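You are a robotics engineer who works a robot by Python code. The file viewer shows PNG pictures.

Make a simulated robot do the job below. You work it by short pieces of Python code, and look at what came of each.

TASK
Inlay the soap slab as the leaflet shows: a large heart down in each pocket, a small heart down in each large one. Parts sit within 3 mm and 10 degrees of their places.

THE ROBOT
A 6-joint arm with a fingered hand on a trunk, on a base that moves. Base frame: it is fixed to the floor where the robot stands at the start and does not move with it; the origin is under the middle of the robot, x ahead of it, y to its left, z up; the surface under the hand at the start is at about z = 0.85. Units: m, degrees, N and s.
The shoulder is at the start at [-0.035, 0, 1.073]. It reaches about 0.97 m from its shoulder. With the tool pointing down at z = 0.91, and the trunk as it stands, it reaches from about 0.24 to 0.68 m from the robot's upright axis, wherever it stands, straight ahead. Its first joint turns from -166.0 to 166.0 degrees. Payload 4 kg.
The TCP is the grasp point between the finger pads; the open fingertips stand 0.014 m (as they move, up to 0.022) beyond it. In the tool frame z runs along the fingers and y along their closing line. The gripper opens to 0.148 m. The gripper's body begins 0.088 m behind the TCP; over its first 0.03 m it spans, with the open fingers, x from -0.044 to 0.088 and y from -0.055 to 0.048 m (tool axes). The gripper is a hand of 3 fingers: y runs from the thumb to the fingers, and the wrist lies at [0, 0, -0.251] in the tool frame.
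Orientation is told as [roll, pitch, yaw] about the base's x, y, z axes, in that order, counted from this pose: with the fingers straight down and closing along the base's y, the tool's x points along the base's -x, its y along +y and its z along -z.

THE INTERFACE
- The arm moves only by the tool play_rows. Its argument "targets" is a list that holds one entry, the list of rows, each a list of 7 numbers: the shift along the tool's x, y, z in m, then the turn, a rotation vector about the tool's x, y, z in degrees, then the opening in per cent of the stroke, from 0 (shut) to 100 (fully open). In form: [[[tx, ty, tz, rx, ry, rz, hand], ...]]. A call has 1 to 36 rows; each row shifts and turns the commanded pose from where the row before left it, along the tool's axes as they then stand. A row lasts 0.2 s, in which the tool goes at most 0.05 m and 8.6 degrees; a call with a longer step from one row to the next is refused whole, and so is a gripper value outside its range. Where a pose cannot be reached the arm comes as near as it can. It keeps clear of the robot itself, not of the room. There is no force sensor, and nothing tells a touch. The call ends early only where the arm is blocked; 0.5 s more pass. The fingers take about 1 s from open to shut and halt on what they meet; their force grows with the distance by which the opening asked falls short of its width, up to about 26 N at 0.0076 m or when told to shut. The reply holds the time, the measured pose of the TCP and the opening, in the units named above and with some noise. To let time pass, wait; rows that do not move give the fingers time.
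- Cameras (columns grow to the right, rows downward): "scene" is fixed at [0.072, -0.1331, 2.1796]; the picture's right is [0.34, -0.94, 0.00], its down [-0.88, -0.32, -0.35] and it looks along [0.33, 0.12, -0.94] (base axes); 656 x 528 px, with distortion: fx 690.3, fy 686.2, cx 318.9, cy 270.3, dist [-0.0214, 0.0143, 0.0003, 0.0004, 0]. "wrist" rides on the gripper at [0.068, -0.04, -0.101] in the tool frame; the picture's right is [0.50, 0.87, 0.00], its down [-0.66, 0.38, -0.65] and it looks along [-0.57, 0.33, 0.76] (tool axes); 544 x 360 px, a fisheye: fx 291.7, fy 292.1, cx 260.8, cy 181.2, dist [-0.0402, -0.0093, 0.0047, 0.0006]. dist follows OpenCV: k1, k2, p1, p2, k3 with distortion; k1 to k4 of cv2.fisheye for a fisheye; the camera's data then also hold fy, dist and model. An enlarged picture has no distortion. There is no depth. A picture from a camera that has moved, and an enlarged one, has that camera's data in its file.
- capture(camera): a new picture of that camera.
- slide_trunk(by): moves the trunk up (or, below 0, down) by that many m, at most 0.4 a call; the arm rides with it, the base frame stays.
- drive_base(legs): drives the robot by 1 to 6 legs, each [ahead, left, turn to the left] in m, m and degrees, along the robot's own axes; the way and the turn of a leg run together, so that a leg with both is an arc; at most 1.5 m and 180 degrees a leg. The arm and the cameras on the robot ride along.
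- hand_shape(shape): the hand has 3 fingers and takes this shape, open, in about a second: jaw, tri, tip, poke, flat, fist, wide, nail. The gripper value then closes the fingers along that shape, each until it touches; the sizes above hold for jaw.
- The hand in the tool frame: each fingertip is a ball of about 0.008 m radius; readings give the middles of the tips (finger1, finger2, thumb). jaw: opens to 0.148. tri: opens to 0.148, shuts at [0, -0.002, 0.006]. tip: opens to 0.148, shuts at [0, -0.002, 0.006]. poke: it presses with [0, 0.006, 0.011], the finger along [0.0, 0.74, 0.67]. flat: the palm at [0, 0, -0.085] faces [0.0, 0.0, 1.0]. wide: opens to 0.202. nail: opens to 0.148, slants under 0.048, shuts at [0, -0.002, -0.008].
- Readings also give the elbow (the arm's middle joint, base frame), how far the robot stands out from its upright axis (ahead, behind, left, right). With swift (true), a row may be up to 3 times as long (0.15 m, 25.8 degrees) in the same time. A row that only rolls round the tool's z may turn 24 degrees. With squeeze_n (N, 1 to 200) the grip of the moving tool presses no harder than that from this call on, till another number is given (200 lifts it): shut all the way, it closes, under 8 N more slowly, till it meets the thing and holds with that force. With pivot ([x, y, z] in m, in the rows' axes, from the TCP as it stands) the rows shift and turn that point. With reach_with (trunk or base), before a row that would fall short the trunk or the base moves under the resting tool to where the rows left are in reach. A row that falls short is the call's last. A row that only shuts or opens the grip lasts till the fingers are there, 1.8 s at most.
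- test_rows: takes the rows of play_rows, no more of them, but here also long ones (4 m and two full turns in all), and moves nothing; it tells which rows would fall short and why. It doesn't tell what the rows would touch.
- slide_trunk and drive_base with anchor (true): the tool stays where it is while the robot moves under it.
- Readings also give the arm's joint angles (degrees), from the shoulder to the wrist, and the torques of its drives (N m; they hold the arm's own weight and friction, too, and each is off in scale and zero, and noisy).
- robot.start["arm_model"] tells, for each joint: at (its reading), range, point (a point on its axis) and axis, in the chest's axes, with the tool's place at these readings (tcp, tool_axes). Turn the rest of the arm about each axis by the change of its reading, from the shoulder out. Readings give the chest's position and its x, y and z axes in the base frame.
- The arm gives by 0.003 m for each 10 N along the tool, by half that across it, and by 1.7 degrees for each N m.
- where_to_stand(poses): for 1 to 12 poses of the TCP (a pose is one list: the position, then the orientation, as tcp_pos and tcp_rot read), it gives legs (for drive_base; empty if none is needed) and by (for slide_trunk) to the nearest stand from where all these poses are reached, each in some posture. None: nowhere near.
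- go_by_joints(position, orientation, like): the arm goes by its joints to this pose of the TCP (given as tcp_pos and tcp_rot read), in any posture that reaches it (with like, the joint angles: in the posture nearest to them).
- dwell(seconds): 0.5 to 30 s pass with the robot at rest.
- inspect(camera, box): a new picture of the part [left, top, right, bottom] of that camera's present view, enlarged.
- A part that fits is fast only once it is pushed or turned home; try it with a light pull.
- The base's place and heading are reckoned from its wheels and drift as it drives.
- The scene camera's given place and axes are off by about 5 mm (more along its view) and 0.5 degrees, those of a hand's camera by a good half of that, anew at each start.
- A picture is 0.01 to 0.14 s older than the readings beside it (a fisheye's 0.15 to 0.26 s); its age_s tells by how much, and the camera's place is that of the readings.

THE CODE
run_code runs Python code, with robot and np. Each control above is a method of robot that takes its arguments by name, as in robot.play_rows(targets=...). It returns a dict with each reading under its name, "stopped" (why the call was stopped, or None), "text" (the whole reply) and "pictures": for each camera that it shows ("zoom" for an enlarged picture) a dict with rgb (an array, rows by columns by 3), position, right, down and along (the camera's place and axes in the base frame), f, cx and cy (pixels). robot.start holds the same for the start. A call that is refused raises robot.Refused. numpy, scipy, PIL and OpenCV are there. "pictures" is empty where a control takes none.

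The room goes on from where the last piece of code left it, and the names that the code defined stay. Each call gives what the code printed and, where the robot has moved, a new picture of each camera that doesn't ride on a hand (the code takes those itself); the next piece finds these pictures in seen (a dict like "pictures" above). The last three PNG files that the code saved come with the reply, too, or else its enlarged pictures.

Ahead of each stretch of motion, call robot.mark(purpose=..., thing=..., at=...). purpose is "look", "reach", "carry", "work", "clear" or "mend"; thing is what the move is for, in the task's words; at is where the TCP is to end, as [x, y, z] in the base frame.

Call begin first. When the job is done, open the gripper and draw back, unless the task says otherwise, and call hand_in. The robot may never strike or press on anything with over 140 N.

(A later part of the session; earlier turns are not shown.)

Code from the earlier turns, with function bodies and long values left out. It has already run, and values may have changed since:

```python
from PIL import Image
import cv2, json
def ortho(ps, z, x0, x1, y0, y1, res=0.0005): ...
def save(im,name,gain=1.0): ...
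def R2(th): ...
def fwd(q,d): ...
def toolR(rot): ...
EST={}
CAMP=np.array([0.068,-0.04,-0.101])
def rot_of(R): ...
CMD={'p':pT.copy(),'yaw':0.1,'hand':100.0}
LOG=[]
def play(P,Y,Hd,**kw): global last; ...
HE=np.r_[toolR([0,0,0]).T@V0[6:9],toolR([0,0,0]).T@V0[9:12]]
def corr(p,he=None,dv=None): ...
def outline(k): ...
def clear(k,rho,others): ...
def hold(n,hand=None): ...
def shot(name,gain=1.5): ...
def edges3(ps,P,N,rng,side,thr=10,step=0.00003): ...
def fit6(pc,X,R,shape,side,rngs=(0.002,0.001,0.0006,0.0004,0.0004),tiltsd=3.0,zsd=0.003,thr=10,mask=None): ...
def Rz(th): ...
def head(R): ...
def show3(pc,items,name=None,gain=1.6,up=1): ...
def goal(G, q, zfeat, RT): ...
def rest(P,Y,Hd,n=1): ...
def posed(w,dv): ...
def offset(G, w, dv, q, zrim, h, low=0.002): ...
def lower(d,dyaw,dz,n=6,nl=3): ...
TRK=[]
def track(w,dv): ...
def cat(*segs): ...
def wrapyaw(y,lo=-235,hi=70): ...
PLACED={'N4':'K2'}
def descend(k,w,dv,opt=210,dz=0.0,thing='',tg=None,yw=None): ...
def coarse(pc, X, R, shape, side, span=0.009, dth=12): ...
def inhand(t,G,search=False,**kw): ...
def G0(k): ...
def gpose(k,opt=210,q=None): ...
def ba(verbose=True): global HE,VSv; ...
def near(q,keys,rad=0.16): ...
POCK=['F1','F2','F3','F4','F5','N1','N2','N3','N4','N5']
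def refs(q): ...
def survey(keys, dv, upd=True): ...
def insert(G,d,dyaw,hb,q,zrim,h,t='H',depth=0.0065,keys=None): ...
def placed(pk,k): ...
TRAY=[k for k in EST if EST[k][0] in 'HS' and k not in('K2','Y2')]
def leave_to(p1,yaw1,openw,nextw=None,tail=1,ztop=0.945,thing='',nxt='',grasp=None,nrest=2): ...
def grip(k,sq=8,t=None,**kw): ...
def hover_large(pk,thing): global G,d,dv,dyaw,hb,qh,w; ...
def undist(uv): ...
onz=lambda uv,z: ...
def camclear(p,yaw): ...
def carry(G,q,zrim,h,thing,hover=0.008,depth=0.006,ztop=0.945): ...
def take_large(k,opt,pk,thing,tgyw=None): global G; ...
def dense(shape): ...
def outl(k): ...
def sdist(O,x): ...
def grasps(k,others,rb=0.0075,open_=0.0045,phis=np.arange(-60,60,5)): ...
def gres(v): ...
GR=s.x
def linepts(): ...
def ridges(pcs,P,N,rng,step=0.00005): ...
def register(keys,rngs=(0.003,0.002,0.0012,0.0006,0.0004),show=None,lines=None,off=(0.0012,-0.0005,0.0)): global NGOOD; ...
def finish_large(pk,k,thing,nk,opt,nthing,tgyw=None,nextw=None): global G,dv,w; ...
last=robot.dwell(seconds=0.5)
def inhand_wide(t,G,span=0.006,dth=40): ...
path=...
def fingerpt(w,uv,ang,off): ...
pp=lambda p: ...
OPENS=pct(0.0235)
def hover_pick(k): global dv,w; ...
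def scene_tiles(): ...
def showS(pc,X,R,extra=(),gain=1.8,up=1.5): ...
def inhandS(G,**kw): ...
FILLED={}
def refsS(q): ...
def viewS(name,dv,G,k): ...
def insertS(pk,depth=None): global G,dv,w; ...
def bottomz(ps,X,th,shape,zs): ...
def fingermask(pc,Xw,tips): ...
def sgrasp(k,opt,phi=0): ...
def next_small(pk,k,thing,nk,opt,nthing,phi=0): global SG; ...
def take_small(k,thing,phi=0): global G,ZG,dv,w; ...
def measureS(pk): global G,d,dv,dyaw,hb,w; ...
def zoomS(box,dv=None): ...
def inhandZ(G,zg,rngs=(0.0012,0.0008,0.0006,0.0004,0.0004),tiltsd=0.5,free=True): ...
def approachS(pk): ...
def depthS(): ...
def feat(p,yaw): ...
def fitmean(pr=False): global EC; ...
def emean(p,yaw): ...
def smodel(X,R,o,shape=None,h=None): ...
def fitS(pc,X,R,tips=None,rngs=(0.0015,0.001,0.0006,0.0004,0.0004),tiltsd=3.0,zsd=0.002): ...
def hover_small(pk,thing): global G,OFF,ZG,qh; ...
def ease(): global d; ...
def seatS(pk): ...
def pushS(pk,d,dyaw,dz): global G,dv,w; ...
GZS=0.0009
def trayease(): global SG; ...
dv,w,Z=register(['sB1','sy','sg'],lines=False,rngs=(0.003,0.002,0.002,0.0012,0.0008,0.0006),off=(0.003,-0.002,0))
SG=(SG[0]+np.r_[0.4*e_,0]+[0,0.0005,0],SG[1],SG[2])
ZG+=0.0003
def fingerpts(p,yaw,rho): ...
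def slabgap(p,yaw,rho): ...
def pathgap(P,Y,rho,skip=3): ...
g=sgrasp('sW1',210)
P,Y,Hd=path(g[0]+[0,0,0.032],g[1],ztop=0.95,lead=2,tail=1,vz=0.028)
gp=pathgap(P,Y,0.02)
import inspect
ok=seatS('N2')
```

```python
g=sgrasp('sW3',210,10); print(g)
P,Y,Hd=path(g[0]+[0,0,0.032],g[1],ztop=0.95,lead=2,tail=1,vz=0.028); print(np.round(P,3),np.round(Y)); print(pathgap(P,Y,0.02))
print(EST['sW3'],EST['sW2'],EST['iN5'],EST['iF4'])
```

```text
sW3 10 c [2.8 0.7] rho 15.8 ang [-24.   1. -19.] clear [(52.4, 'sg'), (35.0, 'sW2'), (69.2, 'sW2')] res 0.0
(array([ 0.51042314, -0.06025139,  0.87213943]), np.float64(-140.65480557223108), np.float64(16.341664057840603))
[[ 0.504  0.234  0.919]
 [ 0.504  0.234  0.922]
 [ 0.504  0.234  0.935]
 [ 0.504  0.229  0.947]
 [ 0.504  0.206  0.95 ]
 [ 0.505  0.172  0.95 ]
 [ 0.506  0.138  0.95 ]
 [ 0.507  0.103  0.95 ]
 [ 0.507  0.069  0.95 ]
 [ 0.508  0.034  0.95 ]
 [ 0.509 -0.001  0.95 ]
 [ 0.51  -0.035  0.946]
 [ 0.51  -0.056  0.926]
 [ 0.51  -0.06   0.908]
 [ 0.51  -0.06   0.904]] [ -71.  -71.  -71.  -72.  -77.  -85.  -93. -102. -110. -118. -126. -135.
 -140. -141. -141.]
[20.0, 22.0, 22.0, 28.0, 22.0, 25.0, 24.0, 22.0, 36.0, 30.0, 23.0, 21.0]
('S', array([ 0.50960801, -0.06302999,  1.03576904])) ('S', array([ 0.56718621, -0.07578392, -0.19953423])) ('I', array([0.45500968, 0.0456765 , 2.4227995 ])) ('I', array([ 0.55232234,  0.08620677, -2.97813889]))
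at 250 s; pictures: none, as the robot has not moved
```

```python
next_small('N2','sW1','small white heart','sW3',210,'small white heart',phi=10)
pT,RT=posed(w,dv); print(pT, SG)
print('gap at grasp', slabgap(SG[0],SG[1],0.0205))
```

```text
sW3 10 c [2.8 0.7] rho 15.8 ang [-24.   1. -19.] clear [(52.4, 'sg'), (35.0, 'sW2'), (69.2, 'sW2')] res 0.0
(array([ 0.51042314, -0.06025139,  0.87213943]), np.float64(-140.65480557223108), np.float64(16.341664057840603))
t 251.1 rows 1 stopped None cmd [0.5035 0.2337 0.919 ] -70.6 tcp [0.5035, 0.2329, 0.9205] [-0.1, 0.2, -70.5] grip 0.0237
[[0.0162, 0.0087, 0.0058], [-0.016, 0.0089, 0.0066], [0.0004, -0.0193, 0.0049]]
t 254.4 rows 16 stopped None cmd [ 0.509  -0.0598  0.9041] -140.7 tcp [0.5105, -0.0604, 0.9043] [-0.1, 0.2, -140.6] grip 0.0235
[[0.017, 0.0091, 0.006], [-0.0163, 0.0102, 0.0057], [-0.0004, -0.0201, 0.0058]]
reg dv [-0.4   1.29 -0.94] [-0.22 -0.38  0.11] {'sW2': (44, 0.14), 'sW3': (93, 0.04), 'sg': (69, 0.06)}
true-cmd [1.87 1.99 0.02] 0.3 rp [0.26 0.4 ]
[ 0.51089053 -0.05776449  0.90416428] (array([ 0.51042314, -0.06025139,  0.87213943]), np.float64(-140.65480557223108), np.float64(16.341664057840603))
gap at grasp 0.010309336265294634
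at 254 s; pictures: scene, b.png
```

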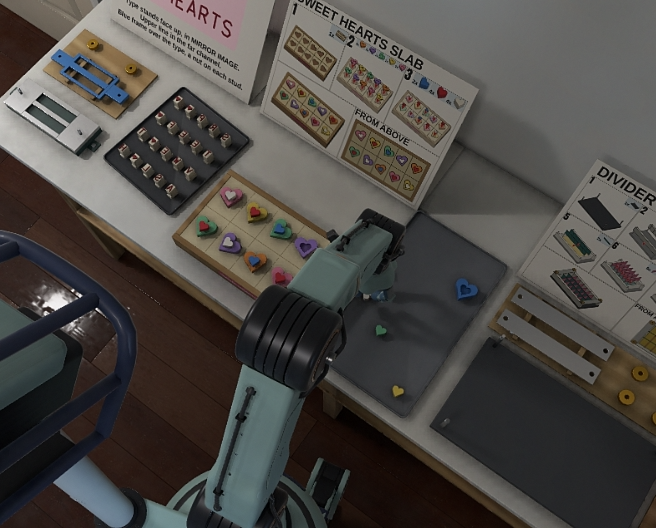

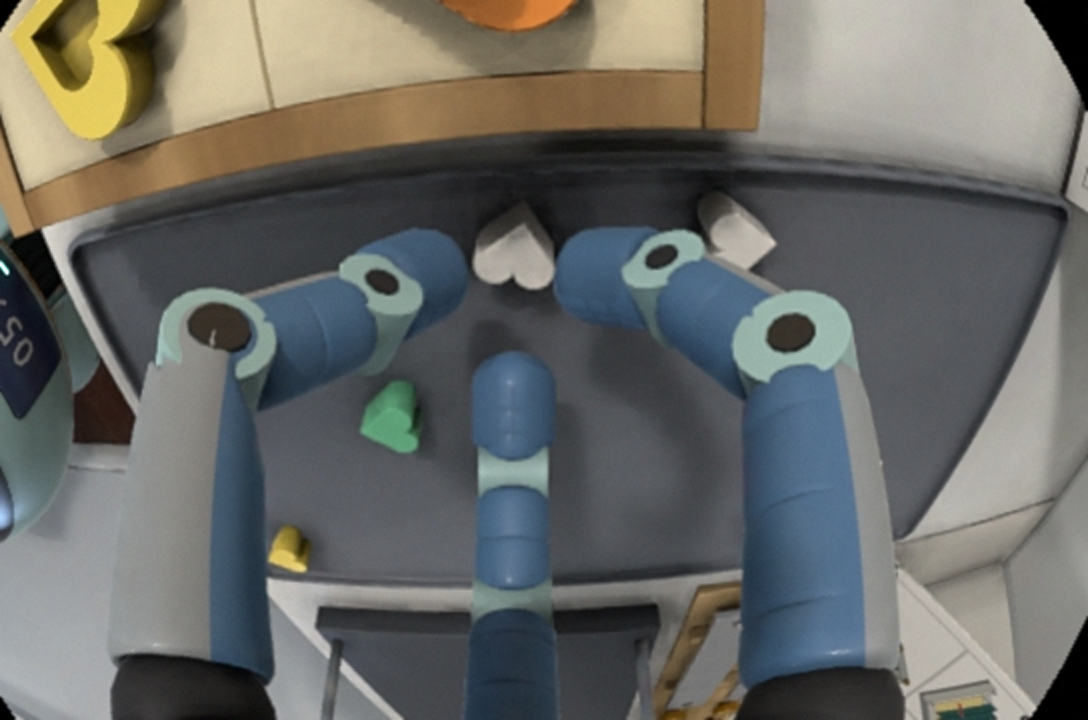

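```python
dv0,w0=dv.copy(),w
for keys,ln in ((['sW3'],False),(['sW3','sg','sW2','sy'],False),(['iN5'],True),(['iN5','sW3','sg','sW2'],True)):
    try:
        dvx,wx,Z=register(keys,lines=ln,rngs=(0.002,0.002,0.0012,0.0008,0.0006)); p,R=posed(wx,dvx); print(keys,np.round((p-CMD['p'])*1e3,2),np.round(rot_of(R),2))
    except Exception as e: print(keys,e)
print([np.round(t[2]*1e3,1) for t in TRK[-12:]])
```

```text
reg dv [-0.32  0.97 -1.48] [-0.22 -0.05 -0.02] {'sW3': (98, 0.04)}
['sW3'] [ 1.95  1.66 -0.51] [ 5.0000e-02  1.5000e-01 -1.4049e+02]
reg dv [-0.33  0.95 -1.51] [-0.18 -0.07  0.12] {'sW3': (100, 0.05), 'sg': (64, 0.08), 'sW2': (57, 0.07), 'sy': (97, 0.07)}
['sW3', 'sg', 'sW2', 'sy'] [ 1.93  1.65 -0.54] [ 3.0000e-02  1.8000e-01 -1.4034e+02]
reg dv [-1.02 -1.21 -0.99] [-0.2   0.01 -0.07] {'lines': (6, 0.02)}
['iN5'] [ 1.24 -0.51 -0.02] [-1.0000e-02  1.1000e-01 -1.4053e+02]
reg dv [-0.39  1.08 -1.29] [-0.21 -0.22  0.09] {'sW3': (102, 0.04), 'sg': (65, 0.05), 'sW2': (41, 0.15), 'lines': (7, 0.01)}
['iN5', 'sW3', 'sg', 'sW2'] [ 1.87  1.77 -0.32] [   0.15    0.28 -140.37]
[array([2.000e-01, 1.000e-01, 8.000e-01, 4.446e+02]), array([ 3.500e+00, -2.700e+00, -3.000e-01,  3.107e+02]), array([ 3.400e+00, -1.200e+00, -1.000e-01,  1.427e+02]), array([ -0.4,   0.8,   0.5, 104.5]), array([ 1.200e+00,  3.000e-01,  1.000e-01, -1.029e+02]), array([  0.9,   0. ,  -0.1, -71.5]), array([ 0.9,  0.1, -0. , 15.1]), array([ 1.4,  0.4,  0.2, 31.9]), array([ 0.9,  0.2,  0.5, 62.6]), array([  0.2,   0. ,  -0.4, -92.2]), array([-1.000e-01, -0.000e+00,  5.000e-01,  1.105e+02]), array([  1.9,   2. ,   0. , 299.5])]
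at 254 s; pictures: 1177_zoom.png, 1178_zoom.png, 1179_zoom.png
```

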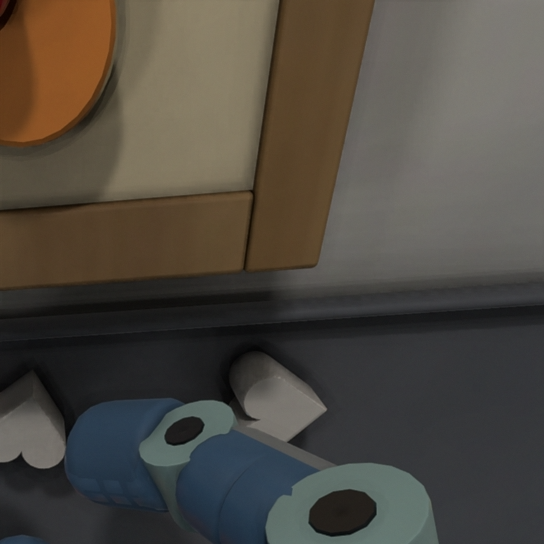

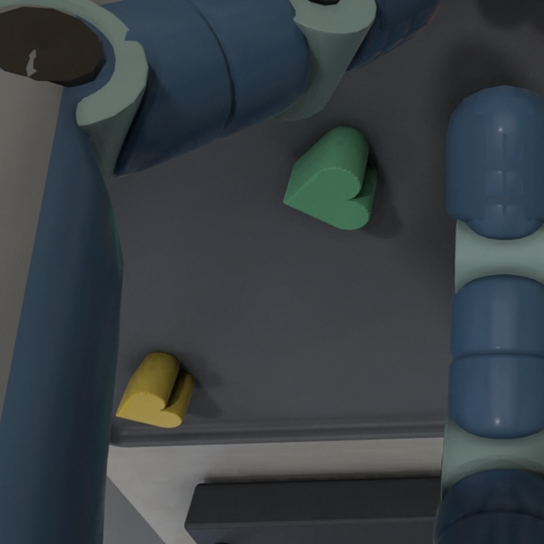

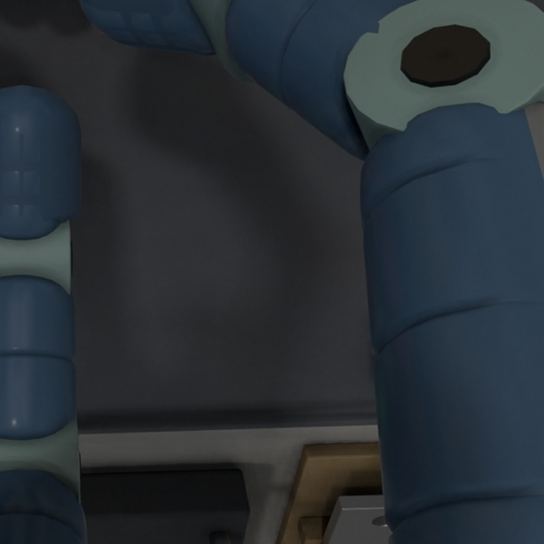

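```python
dv,w,Z=register(['sW3','sg','sW2','sy'],lines=False,rngs=(0.002,0.002,0.0012,0.0008,0.0006)); TRK.pop(); track(w,dv)
SG=(SG[0]+[0,0.0004,0],SG[1],SG[2])
# check the carry path next to the slab frame beforehand
c0=dict(CMD); CMD.update(p=SG[0].copy(),yaw=SG[1])
yy=SG[1]+np.degrees(EST['iN5'][1][2]-EST['sW3'][1][2])-10
P,Y,Hd=path([0.452,0.049,0.927],yy,ztop=0.948,lead=3,tail=2,vz=0.028); gp=pathgap(P,Y,0.0135,skip=0); print(yy,gp)
CMD.update(c0)
if min(gp)>5:
    if take_small('sW3','small white heart',phi=10): print('gripped')
```

```text
reg dv [-0.34  0.95 -1.51] [-0.18 -0.07  0.12] {'sW3': (100, 0.05), 'sg': (70, 0.08), 'sW2': (56, 0.07), 'sy': (96, 0.07)}
true-cmd [ 1.93  1.64 -0.55] 0.31 rp [0.03 0.18]
-71.18381411266282 [14.0, 15.0, 18.0, 27.0, 37.0, 44.0, 41.0, 36.0, 34.0, 33.0, 26.0, 21.0, 20.0, 18.0, 9.0, 1.0, -1.0]
at 254 s; pictures: 1182_zoom.png, 1183_zoom.png, 1184_zoom.png
```

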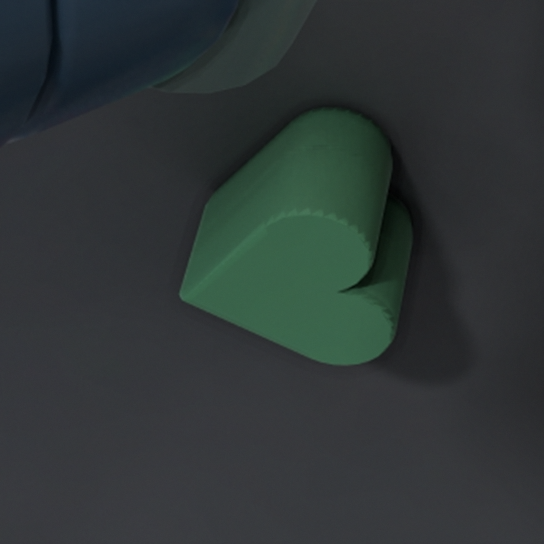

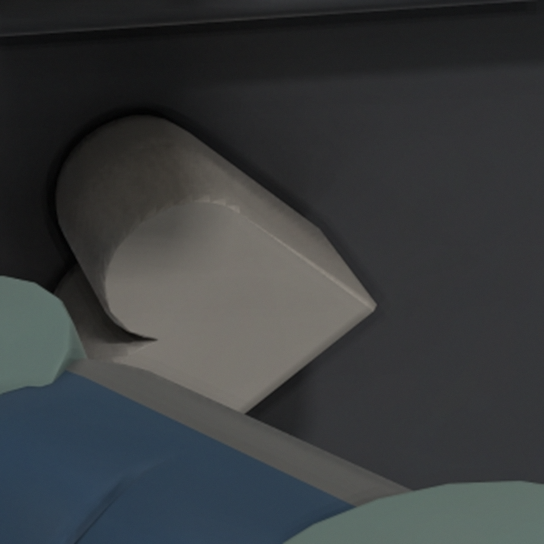

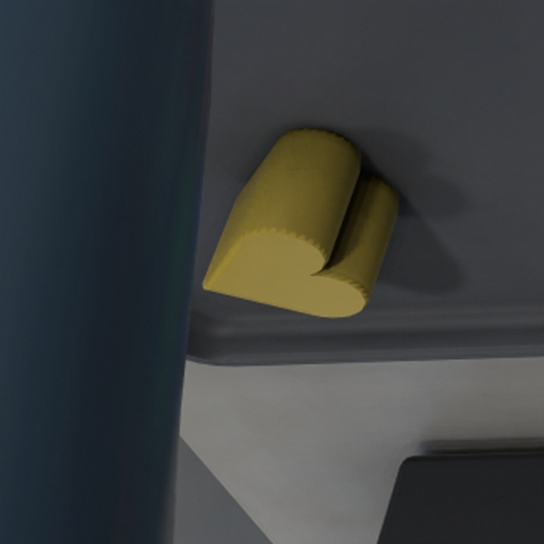

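```python
if take_small('sW3','small white heart',phi=10): hover_small('N5','small white heart')
```

```text
descend [ -0.5  -1.7 -31.5] -0.31
t 255.7 rows 5 stopped None cmd [ 0.5085 -0.0615  0.8727] -141.0 tcp [0.5099, -0.0626, 0.8717] [-0.1, 0.2, -140.9] grip 0.0235
t 256.9 rows 1 stopped None cmd [ 0.5085 -0.0615  0.8727] -141.0 tcp [0.5099, -0.0627, 0.8719] [-0.1, 0.2, -140.9] grip 0.0131
t 257.6 rows 3 stopped None cmd [ 0.5085 -0.0615  0.8727] -141.0 tcp [0.51, -0.0627, 0.8719] [-0.1, 0.2, -140.9] grip 0.0138
rho [14.  13.2 12.7] z [0.0053 0.0052 0.0052]
reg dv [-0.75  0.13 -0.08] [-0.25  0.07 -0.05] {'sW2': (39, 0.05), 'sg': (70, 0.06)}
true-cmd [ 2.36  0.54 -0.88] 0.16 rp [-0.02  0.13]
zg 0.56
inhand [-2.73  3.21 -0.08] head 66.49 tilt [ 0.12 -0.21] z 0.8719 err 0.02 [44, 25, 10, 0]
inhand [-2.95  3.33  0.24] head 66.59 tilt [-0.01 -0.42] z 0.8716 err 0.033 [39, 25, 16, 0]
t 261.5 rows 19 stopped None cmd [0.4499 0.0469 0.9262] -68.5 tcp [0.4513, 0.0464, 0.927] [0.0, 0.1, -68.4] grip 0.0138
inhand [-2.88  3.27 -0.23] head 138.69 tilt [-0.15  0.  ] z 0.9273 err 0.026 [42, 24, 14, 0]
inhand [-3.    3.36 -0.03] head 138.78 tilt [-0.07 -0.06] z 0.9271 err 0.03 [39, 24, 15, 0]
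reg dv [-0.01 -1.19 -1.26] [0.04 0.   0.07] {'iF4': (3, 0.24), 'iN5': (25, 0.01), 'lines': (39, 0.01)}
true-cmd [ 1.65  0.41 -0.38] 0.21 rp [-0.04  0.06]
offset [-0.76 -0.12] turn -0.03 bottom over rim 4.59 tilt [-0.1 -0.1]
at 262 s; pictures: scene, b.png, c.png, a.png
```

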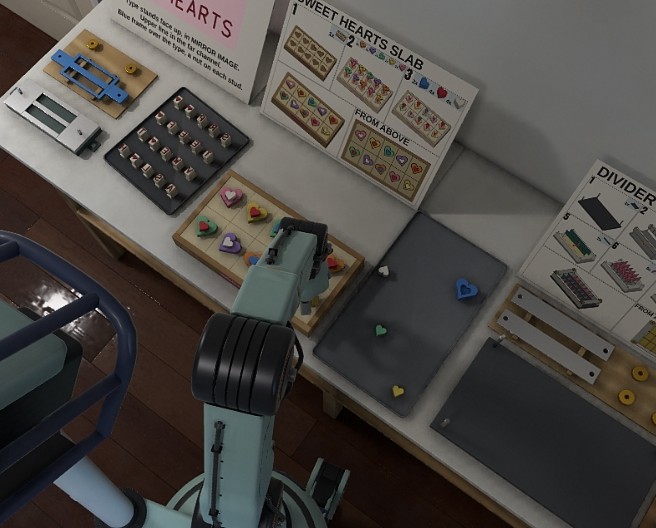

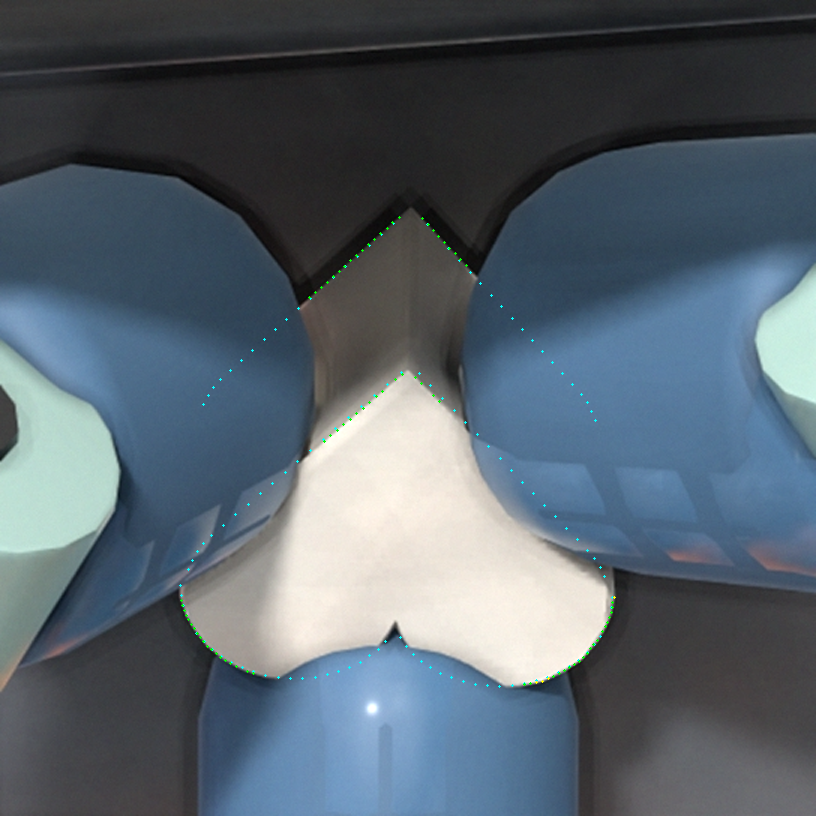

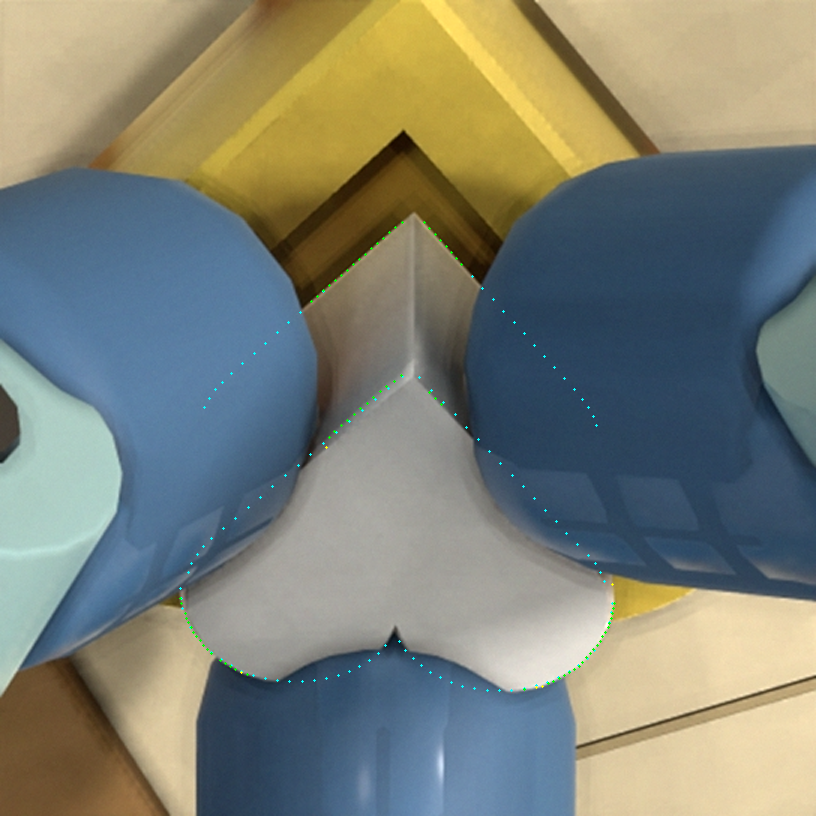

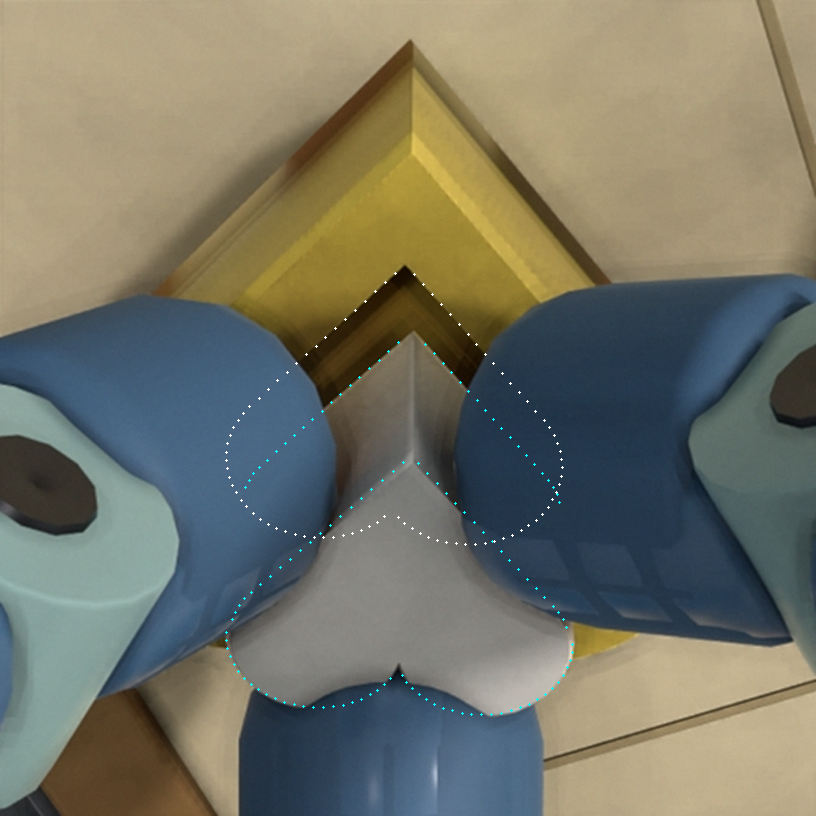

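```python
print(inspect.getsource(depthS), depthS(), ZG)
ok=seatS('N5'); print(ok)
```

```text
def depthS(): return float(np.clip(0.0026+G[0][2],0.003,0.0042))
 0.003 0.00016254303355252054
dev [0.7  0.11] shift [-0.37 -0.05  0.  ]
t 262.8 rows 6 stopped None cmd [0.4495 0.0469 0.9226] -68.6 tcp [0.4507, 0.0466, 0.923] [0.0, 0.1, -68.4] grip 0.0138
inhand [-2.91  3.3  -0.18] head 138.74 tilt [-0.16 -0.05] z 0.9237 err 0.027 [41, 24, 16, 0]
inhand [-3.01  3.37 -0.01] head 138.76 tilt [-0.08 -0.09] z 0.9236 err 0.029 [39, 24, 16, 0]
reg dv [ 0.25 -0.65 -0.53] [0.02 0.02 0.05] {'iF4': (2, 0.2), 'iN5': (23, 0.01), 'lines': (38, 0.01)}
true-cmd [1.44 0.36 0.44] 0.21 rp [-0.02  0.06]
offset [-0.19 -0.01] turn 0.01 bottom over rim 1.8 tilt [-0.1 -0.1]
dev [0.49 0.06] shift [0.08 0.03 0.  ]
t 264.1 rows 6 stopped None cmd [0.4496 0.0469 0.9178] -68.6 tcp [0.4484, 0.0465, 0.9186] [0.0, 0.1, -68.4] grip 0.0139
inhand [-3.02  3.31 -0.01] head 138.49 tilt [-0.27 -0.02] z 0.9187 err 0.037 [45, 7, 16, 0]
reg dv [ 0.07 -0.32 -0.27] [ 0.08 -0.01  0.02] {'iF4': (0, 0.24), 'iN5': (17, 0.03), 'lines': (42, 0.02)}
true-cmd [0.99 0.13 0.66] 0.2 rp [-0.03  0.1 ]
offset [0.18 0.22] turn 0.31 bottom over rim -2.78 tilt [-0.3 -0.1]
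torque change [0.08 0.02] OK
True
at 264 s; pictures: scene, c.png, a.png
```

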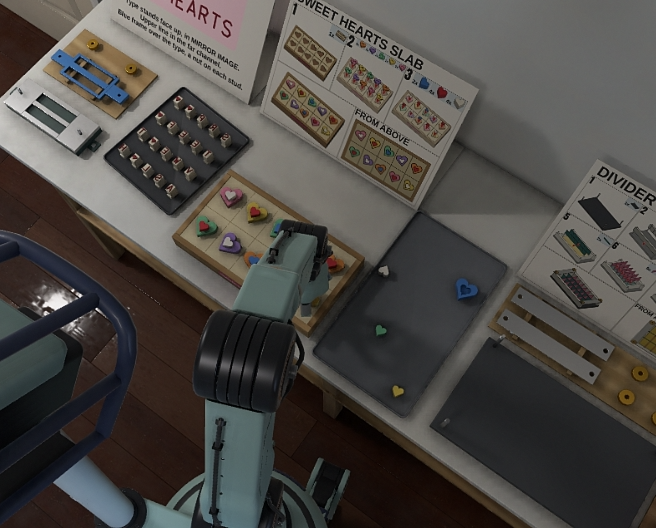

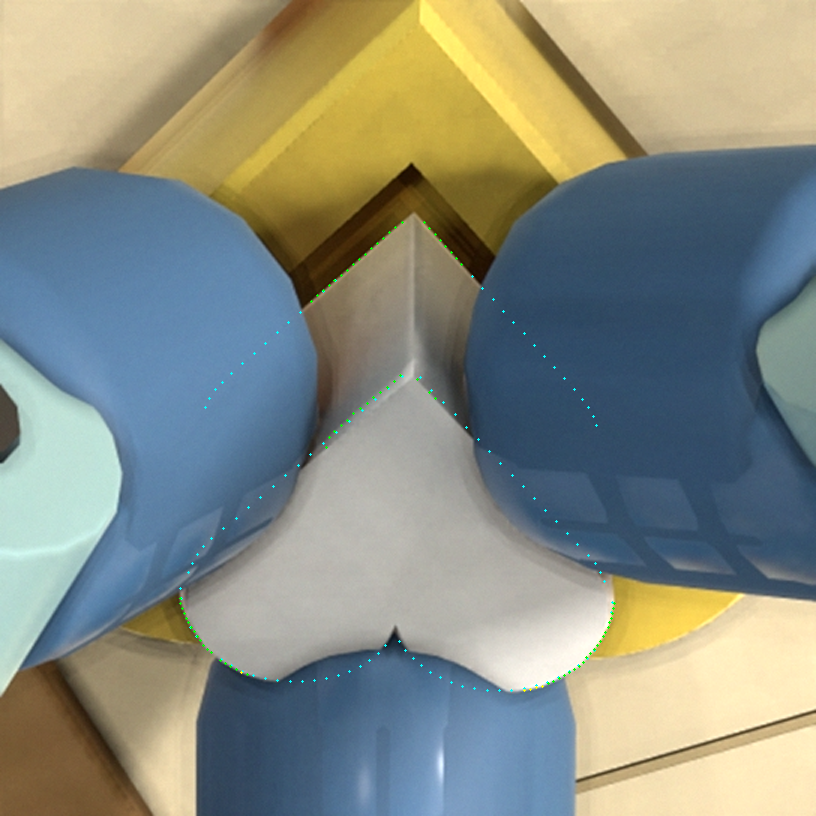

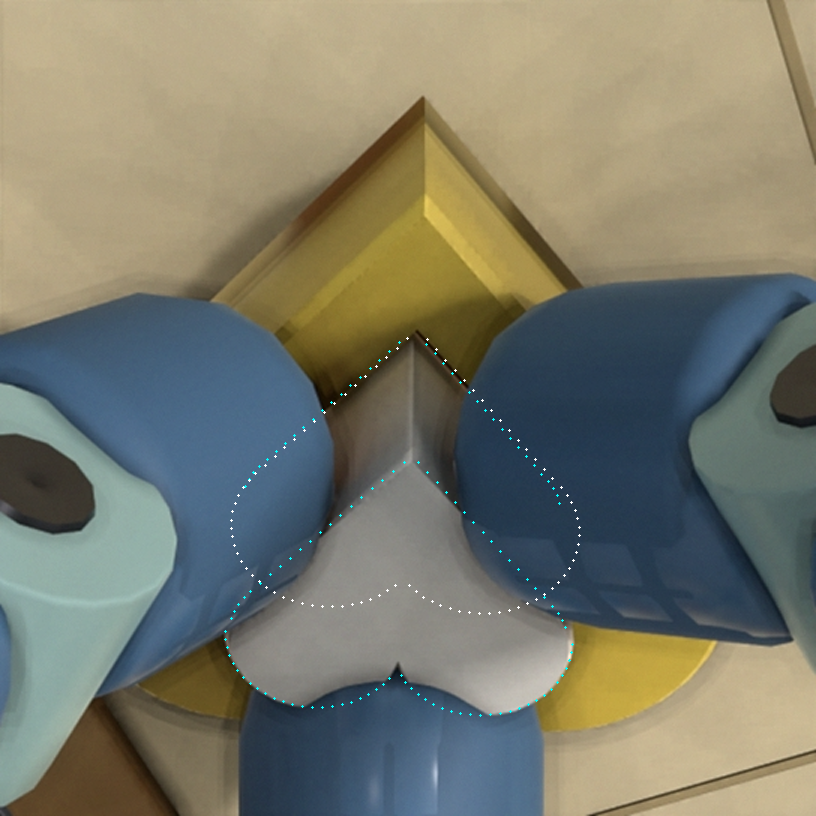

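```python
g=sgrasp('sW2',330,-27); print(g)
P,Y,Hd=path(g[0]+[0,0,0.032],g[1],ztop=0.95,lead=2,tail=1,vz=0.028); gp=pathgap(P,Y,0.02); print(gp, slabgap(g[0],g[1],0.0215))
if min(gp)>6:
    FILLED['N5']='sW3'; TRAY.remove('sW3'); SG=g
    leave_to(SG[0]+[0,0,0.032]-np.array([0.0020,0.0003,0]),SG[1],OPENS,nextw=SG[2] if SG[2]>OPENS+2.1 else OPENS,thing='small white heart',nxt='small white heart',grasp=SG[0],nrest=2,ztop=0.95)
    print(last['fingertips'])
    dv,w,Z=register(['sW2','sg','B','sy'],lines=False,rngs=(0.003,0.002,0.0012,0.0008,0.0006)); track(w,dv); shot('b.png')
```

```text
sW2 -27 c [ 2.1 -1. ] rho 17.1 ang [20. 10. 16.] clear [(32.8, 'sW3'), (55.4, 'sW3'), (69.0, 'sW3')] res 0.0
(array([ 0.56907651, -0.07721817,  0.87213943]), np.float64(-8.432469393620067), np.float64(18.068599704522068))
[20.0, 22.0, 24.0, 29.0, 31.0, 34.0, 41.0, 43.0, 34.0, 28.0, 26.0] 0.018221369187168567
t 265.2 rows 1 stopped None cmd [0.4496 0.0469 0.9178] -68.6 tcp [0.4484, 0.0465, 0.9187] [0.0, 0.1, -68.4] grip 0.0233
[[0.0164, 0.0093, 0.0064], [-0.016, 0.0088, 0.0063], [-0.0001, -0.0195, 0.0057]]
t 268.3 rows 15 stopped None cmd [ 0.5671 -0.0775  0.9041] -8.4 tcp [0.5671, -0.0765, 0.9046] [-0.2, 0.3, -8.5] grip 0.0274
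[[0.0192, 0.0098, 0.0051], [-0.0189, 0.0104, 0.0062], [0.0002, -0.0217, 0.0058]]
reg dv [-0.13 -1.23 -0.4 ] [ 0.06 -0.22  0.02] {'sW2': (86, 0.06)}
true-cmd [0.28 0.46 0.96] 0.01 rp [0.04 0.1 ]
at 268 s; pictures: scene, b.png
```

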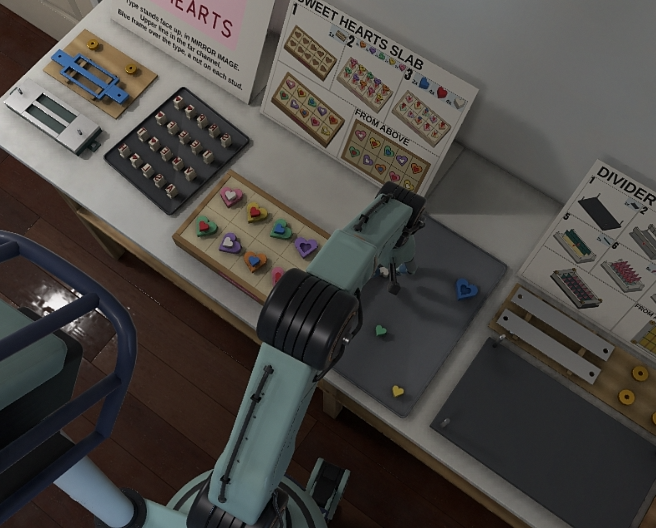

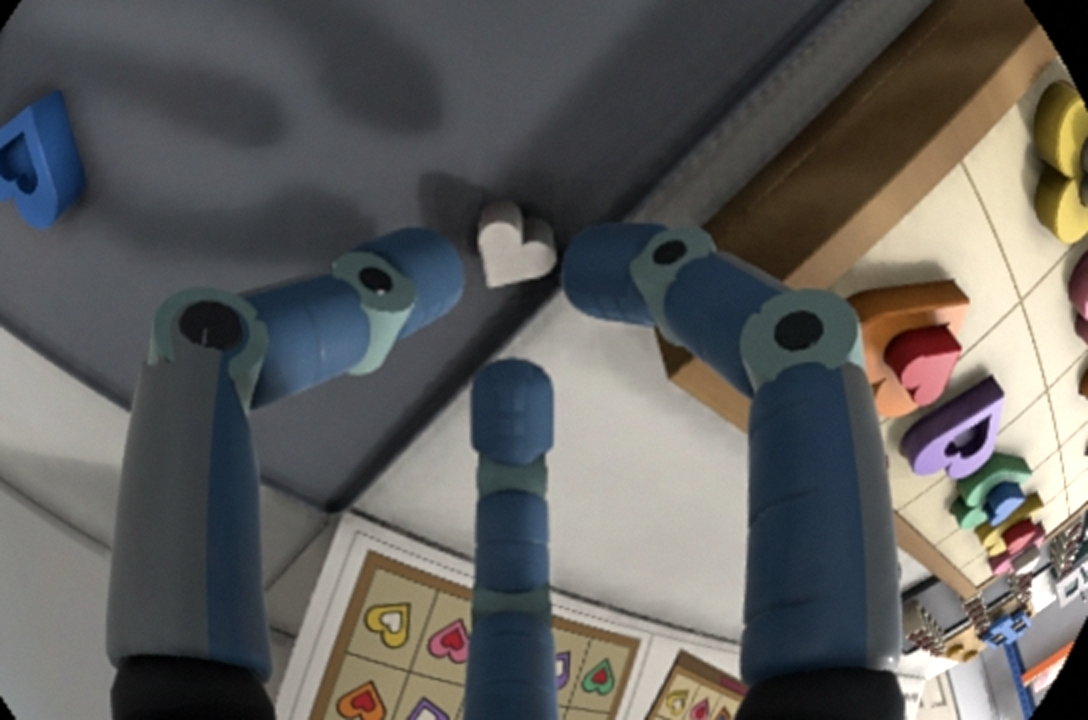

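```python
pc=corr(w,dv=dv); c=SG[0]; res=0.00015; x0,x1,y0,y1=c[0]-0.06,c[0]+0.06,c[1]-0.05,c[1]+0.06
ims=[]
for z in (0.8562,0.860):
    im=np.clip(ortho([pc],z,x0,x1,y0,y1,res)*2.5,0,255).astype(np.uint8).copy()
    px=lambda p:(int((y1-p[1])/res),int((x1-p[0])/res))
    R=toolR([0,0,SG[1]])
    for f in last['fingertips']:
        p=SG[0]+R@np.array(f); cv2.circle(im,px(p),int(0.008/res),(0,255,0),1); cv2.circle(im,px(p),2,(0,255,0),-1)
    for p in outl('sW2'): cv2.circle(im,px(p),1,(255,0,0),-1)
    ims.append(im)
Image.fromarray(np.hstack(ims)).save('a.png')
```

```text
at 268 s; pictures: a.png
```

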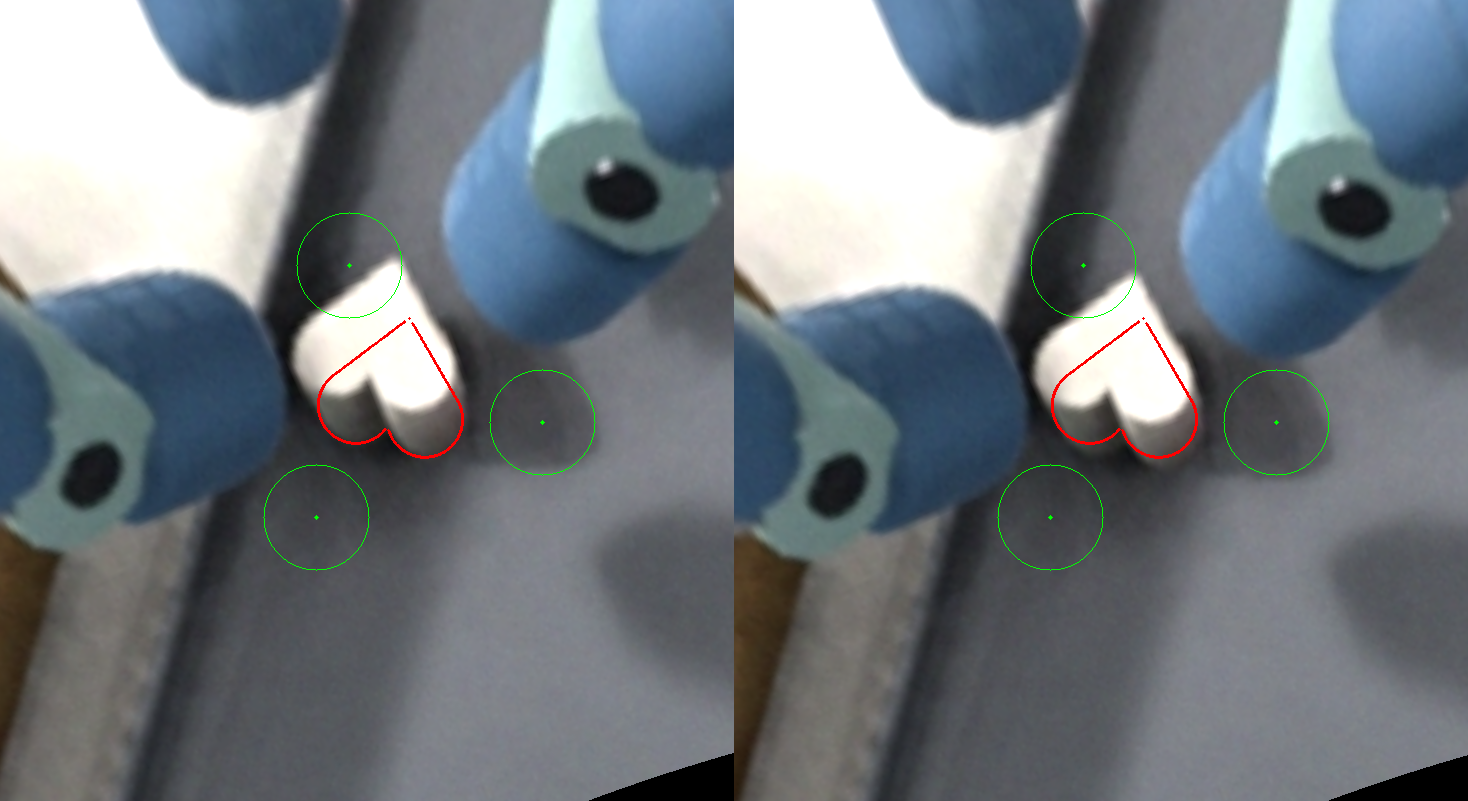

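```python
SG=(SG[0]+[-0.0004,-0.0007,0.0004],SG[1],SG[2])
t0=np.array(last['joint torques'])
descend('sW2',w,dv,thing='small white heart',tg=SG[0],yw=SG[1]); print('torque change',np.round(np.array(last['joint torques'])-t0,2))
r=play(*hold(1,0.0),squeeze_n=8); r=play(*hold(3))
f=np.array(r['fingertips']); rho=np.hypot(f[:,0],f[:,1]); print('rho',np.round(rho*1e3,1),'z',f[:,2])
ZG=GZS+0.0002; RT=toolR([0,0,CMD['yaw']]); q=EST['sW2'][1]; th=q[2]+np.radians(-27)
G=(RT.T@(Rz(th)@np.array([-0.0036,0,0]))+[0.0002,0.0005,ZG],RT.T@Rz(th))
G,Xh,Rh,pc=inhandZ(G,ZG,rngs=(0.002,0.0015,0.001,0.0006,0.0004,0.0004))
save(showS(pc,Xh,Rh,up=1.5,gain=2.0),'b.png')
```

```text
descend [  1.3  -0.9 -32.6] -0.01
t 269.8 rows 5 stopped None cmd [ 0.5684 -0.0784  0.8716] -8.4 tcp [0.5686, -0.0783, 0.8715] [-0.1, 0.3, -8.5] grip 0.0274
torque change [ 0.05 -0.7   0.04  0.29  0.02  0.16 -0.02]
t 270.9 rows 1 stopped None cmd [ 0.5684 -0.0784  0.8716] -8.4 tcp [0.5686, -0.0781, 0.872] [-0.2, 0.2, -8.5] grip 0.0126
t 271.6 rows 3 stopped None cmd [ 0.5684 -0.0784  0.8716] -8.4 tcp [0.5685, -0.0781, 0.8719] [-0.1, 0.3, -8.5] grip 0.0139
rho [13.4 12.8 13.4] z [0.0054 0.0056 0.0051]
inhand [ 2.97  2.29 -0.9 ] head -33.92 tilt [0.13 0.13] z 0.8733 err 0.029 [31, 27, 9, 17]
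inhand [ 2.96  2.29 -0.9 ] head -33.92 tilt [0.15 0.13] z 0.8733 err 0.028 [31, 28, 8, 18]
at 272 s; pictures: scene, b.png
```

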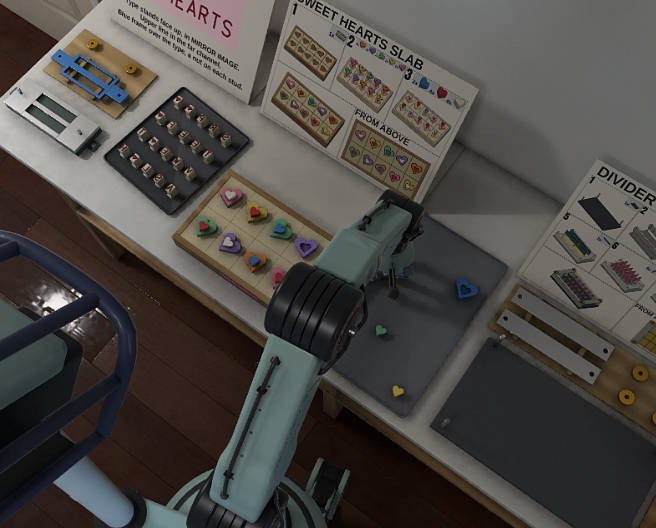

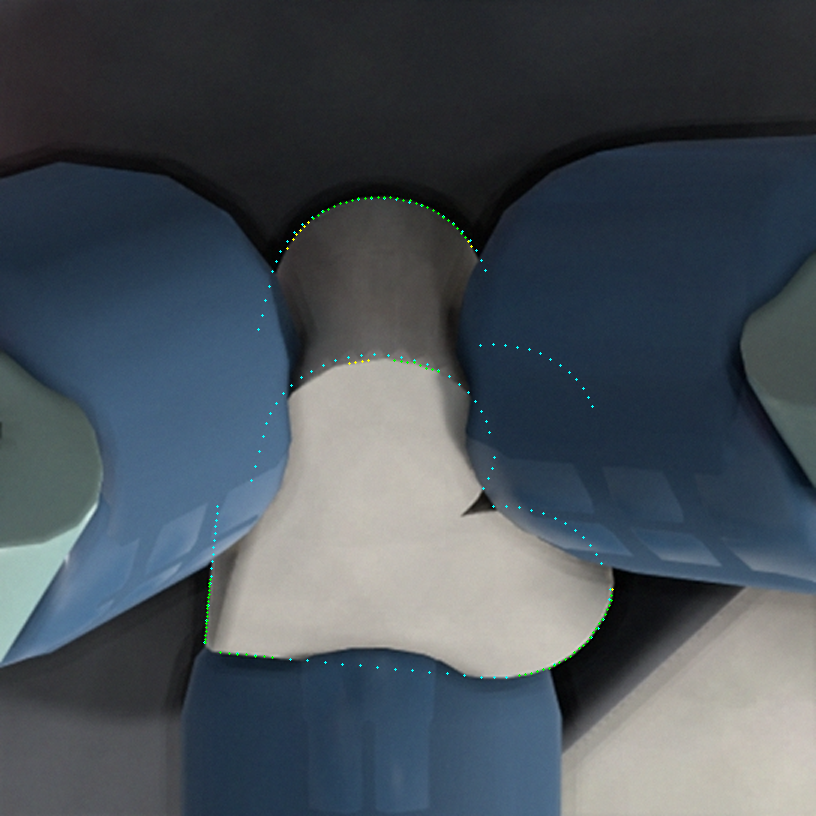

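```python
print(GZS)
G0=G
ims=[]
for z in (-0.0015,-0.0009,0.0,0.0007,0.0014):
    Gz,Xh,Rh,pc=inhandZ(G0,z,free=False,rngs=(0.0006,0.0004,0.0004))
    if z==0.0007: save(showS(pc,Xh,Rh,up=1.5,gain=2.0),'c.png')
for zs in (0.0007,0.0014):
    o=CAMP+HE[:3]; X0=o+(G0[0]-o)*(zs-o[2])/(G0[0][2]-o[2])
    inhandS((X0,G0[1]),rngs=(0.0006,0.0004,0.0004,0.0004),zsd=0.002,tiltsd=0.5)
shot('a.png')
```

```text
0.0009
inhand [ 3.32  1.99 -1.5 ] head -33.13 tilt [0.12 0.04] z 0.8739 err 0.028 [23, 25, 8, 19]
inhand [ 2.97  2.3  -0.9 ] head -33.97 tilt [0.09 0.14] z 0.8733 err 0.026 [28, 27, 6, 18]
inhand [ 2.34  2.74 -0.  ] head -34.81 tilt [0.16 0.44] z 0.8724 err 0.034 [20, 11, 24, 18]
inhand [1.87 3.1  0.7 ] head -35.76 tilt [0.08 0.27] z 0.8717 err 0.024 [19, 4, 25, 17]
inhand [1.49 3.5  1.4 ] head -37.22 tilt [0.06 0.19] z 0.871 err 0.023 [19, 3, 28, 16]
inhand [ 2.97  2.3  -0.89] head -33.98 tilt [0.08 0.14] z 0.8733 err 0.029 [31, 29, 6, 18]
inhand [ 2.95  2.3  -0.87] head -33.94 tilt [0.12 0.12] z 0.8733 err 0.028 [30, 27, 8, 18]
at 272 s; pictures: c.png, a.png
```

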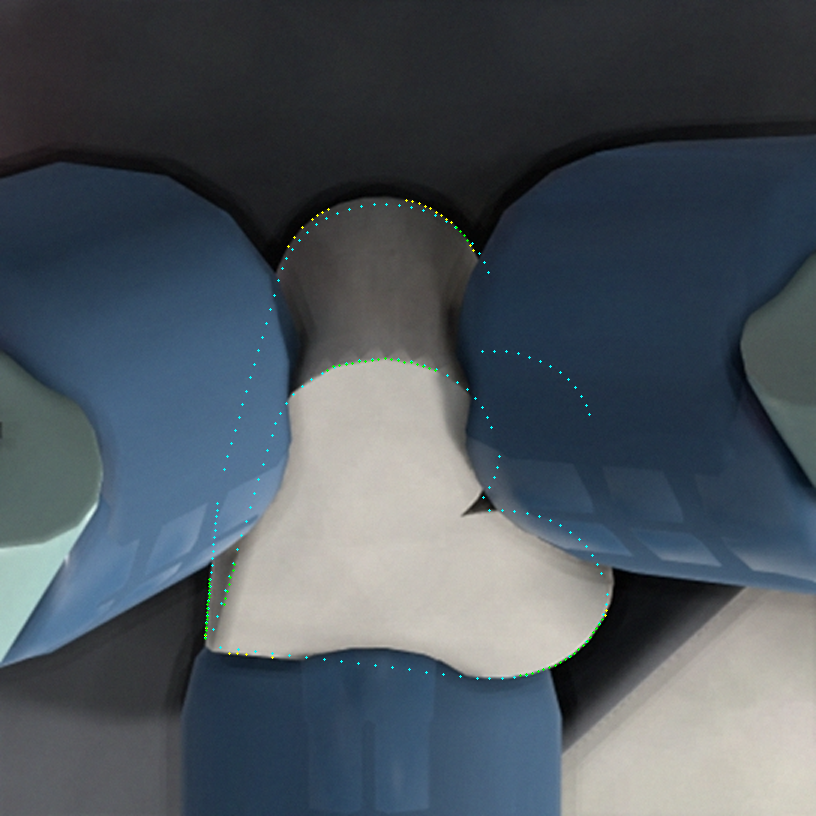

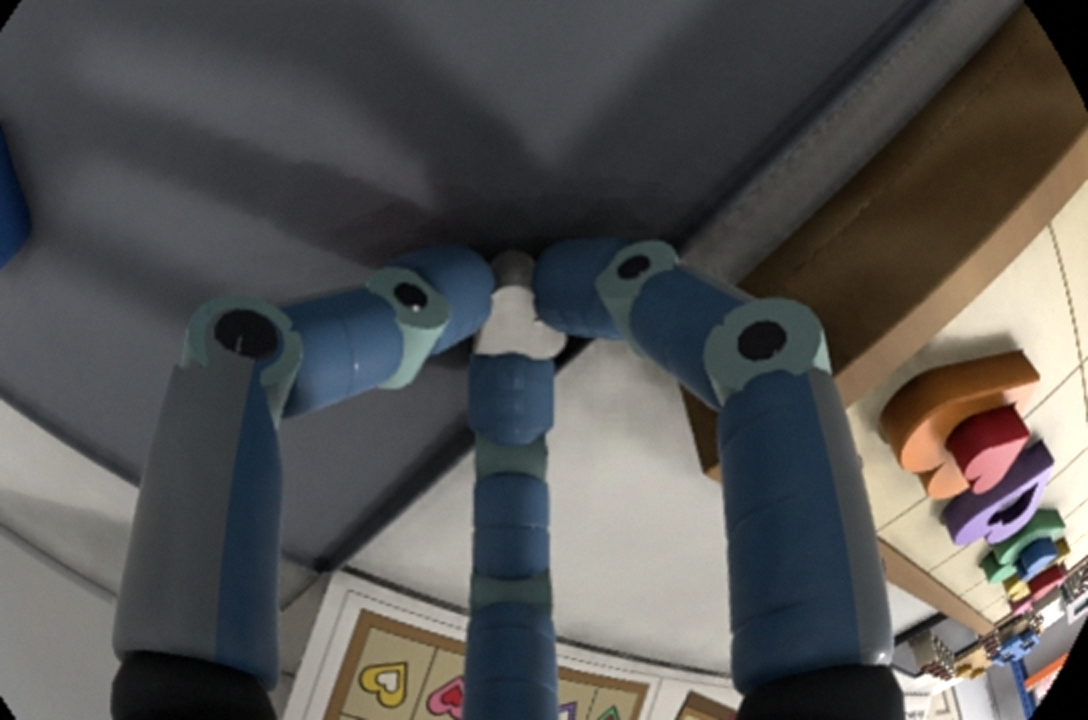

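```python
for c,r in LOG[-22:]:
    print(r['t'],round(c['yaw']),round(c['hand']),np.round(np.array(r['fingertips'])*1e3,1).tolist())
try:
    dvx,wx,Z=register(['iF4','iF5'],lines=True,rngs=(0.002,0.002,0.0012,0.0008,0.0006)); p,R=posed(wx,dvx); print(np.round((p-CMD['p'])*1e3,2),np.round(rot_of(R),2))
except Exception as e: print(e)
print([k for k in EST]); print(PLACED)
```

```text
235.6 -66 0 [[13.3, 7.5, 5.1], [-11.0, 6.1, 6.4], [-0.1, -13.1, 5.1]]
236.9 -66 0 [[11.6, 7.0, 6.7], [-11.0, 6.1, 6.4], [-0.1, -13.1, 5.1]]
237.9 -66 16 [[17.0, 8.6, 5.8], [-15.3, 8.8, 6.5], [0.0, -18.7, 4.9]]
241.0 -127 16 [[17.5, 10.2, 5.9], [-17.3, 9.9, 5.4], [0.0, -20.2, 4.9]]
242.3 -127 16 [[17.5, 10.2, 5.9], [-17.3, 9.9, 5.4], [0.0, -20.2, 4.9]]
243.7 -127 0 [[10.6, 5.9, 5.4], [-12.2, 6.2, 5.3], [-0.3, -13.8, 4.4]]
247.4 -72 0 [[10.6, 5.9, 5.4], [-12.2, 6.2, 5.3], [-0.3, -13.8, 4.4]]
248.7 -71 0 [[10.6, 5.9, 5.4], [-12.2, 6.2, 5.3], [-0.3, -13.8, 4.4]]
250.0 -71 0 [[10.6, 5.9, 5.4], [-12.2, 6.2, 5.3], [-0.3, -13.8, 4.4]]
251.1 -71 16 [[16.2, 8.7, 5.8], [-16.0, 8.9, 6.6], [0.4, -19.3, 4.9]]
254.4 -141 16 [[17.0, 9.1, 6.0], [-16.3, 10.2, 5.7], [-0.4, -20.1, 5.8]]
255.7 -141 16 [[17.0, 9.1, 6.0], [-16.3, 10.2, 5.7], [-0.4, -20.1, 5.8]]
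256.9 -141 0 [[12.0, 7.3, 5.3], [-11.6, 7.4, 4.4], [0.0, -12.7, 5.2]]
257.6 -141 0 [[12.0, 7.3, 5.3], [-11.1, 7.1, 5.2], [0.0, -12.7, 5.2]]
261.5 -69 0 [[12.0, 7.3, 5.3], [-11.4, 7.2, 5.7], [0.0, -11.6, 5.1]]
262.8 -69 0 [[12.0, 7.3, 5.3], [-11.4, 7.2, 5.7], [0.0, -11.6, 5.1]]
264.1 -69 0 [[12.0, 7.3, 5.3], [-11.4, 7.2, 5.7], [0.6, -13.1, 5.1]]
265.2 -69 16 [[16.4, 9.3, 6.4], [-16.0, 8.8, 6.3], [-0.1, -19.5, 5.7]]
268.3 -8 18 [[19.2, 9.8, 5.1], [-18.9, 10.4, 6.2], [0.2, -21.7, 5.8]]
269.8 -8 18 [[19.2, 9.8, 5.1], [-18.9, 10.4, 6.2], [0.2, -21.7, 5.8]]
270.9 -8 0 [[12.1, 7.2, 6.2], [-11.9, 6.6, 5.6], [0.3, -13.0, 6.1]]
271.6 -8 0 [[12.0, 5.9, 5.4], [-11.4, 5.9, 5.6], [-0.6, -13.4, 5.1]]
zero-size array to reduction operation maximum which has no identity
['F1', 'F2', 'F3', 'F4', 'F5', 'N1', 'N2', 'N3', 'N4', 'N5', 'Y1', 'G1', 'Y2', 'P1', 'B', 'K1', 'O1', 'G2', 'K2', 'O2', 'P2', 'sW1', 'sW2', 'sR1', 'sR2', 'sW3', 'sR3', 'sg', 'sW4', 'sR4', 'sB1', 'sB2', 'sy', 'iN4', 'iN5', 'iN3', 'iN2', 'iN1', 'iF1', 'iF2', 'iF3', 'iF4', 'iF5']
{'N4': 'K2', 'N5': 'Y2', 'N3': 'O1', 'N2': 'P1', 'N1': 'G1', 'F1': 'K1', 'F2': 'Y1', 'F3': 'G2', 'F4': 'P2', 'F5': 'O2'}
at 272 s; pictures: 1251_zoom.png, 1252_zoom.png, 1253_zoom.png
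```

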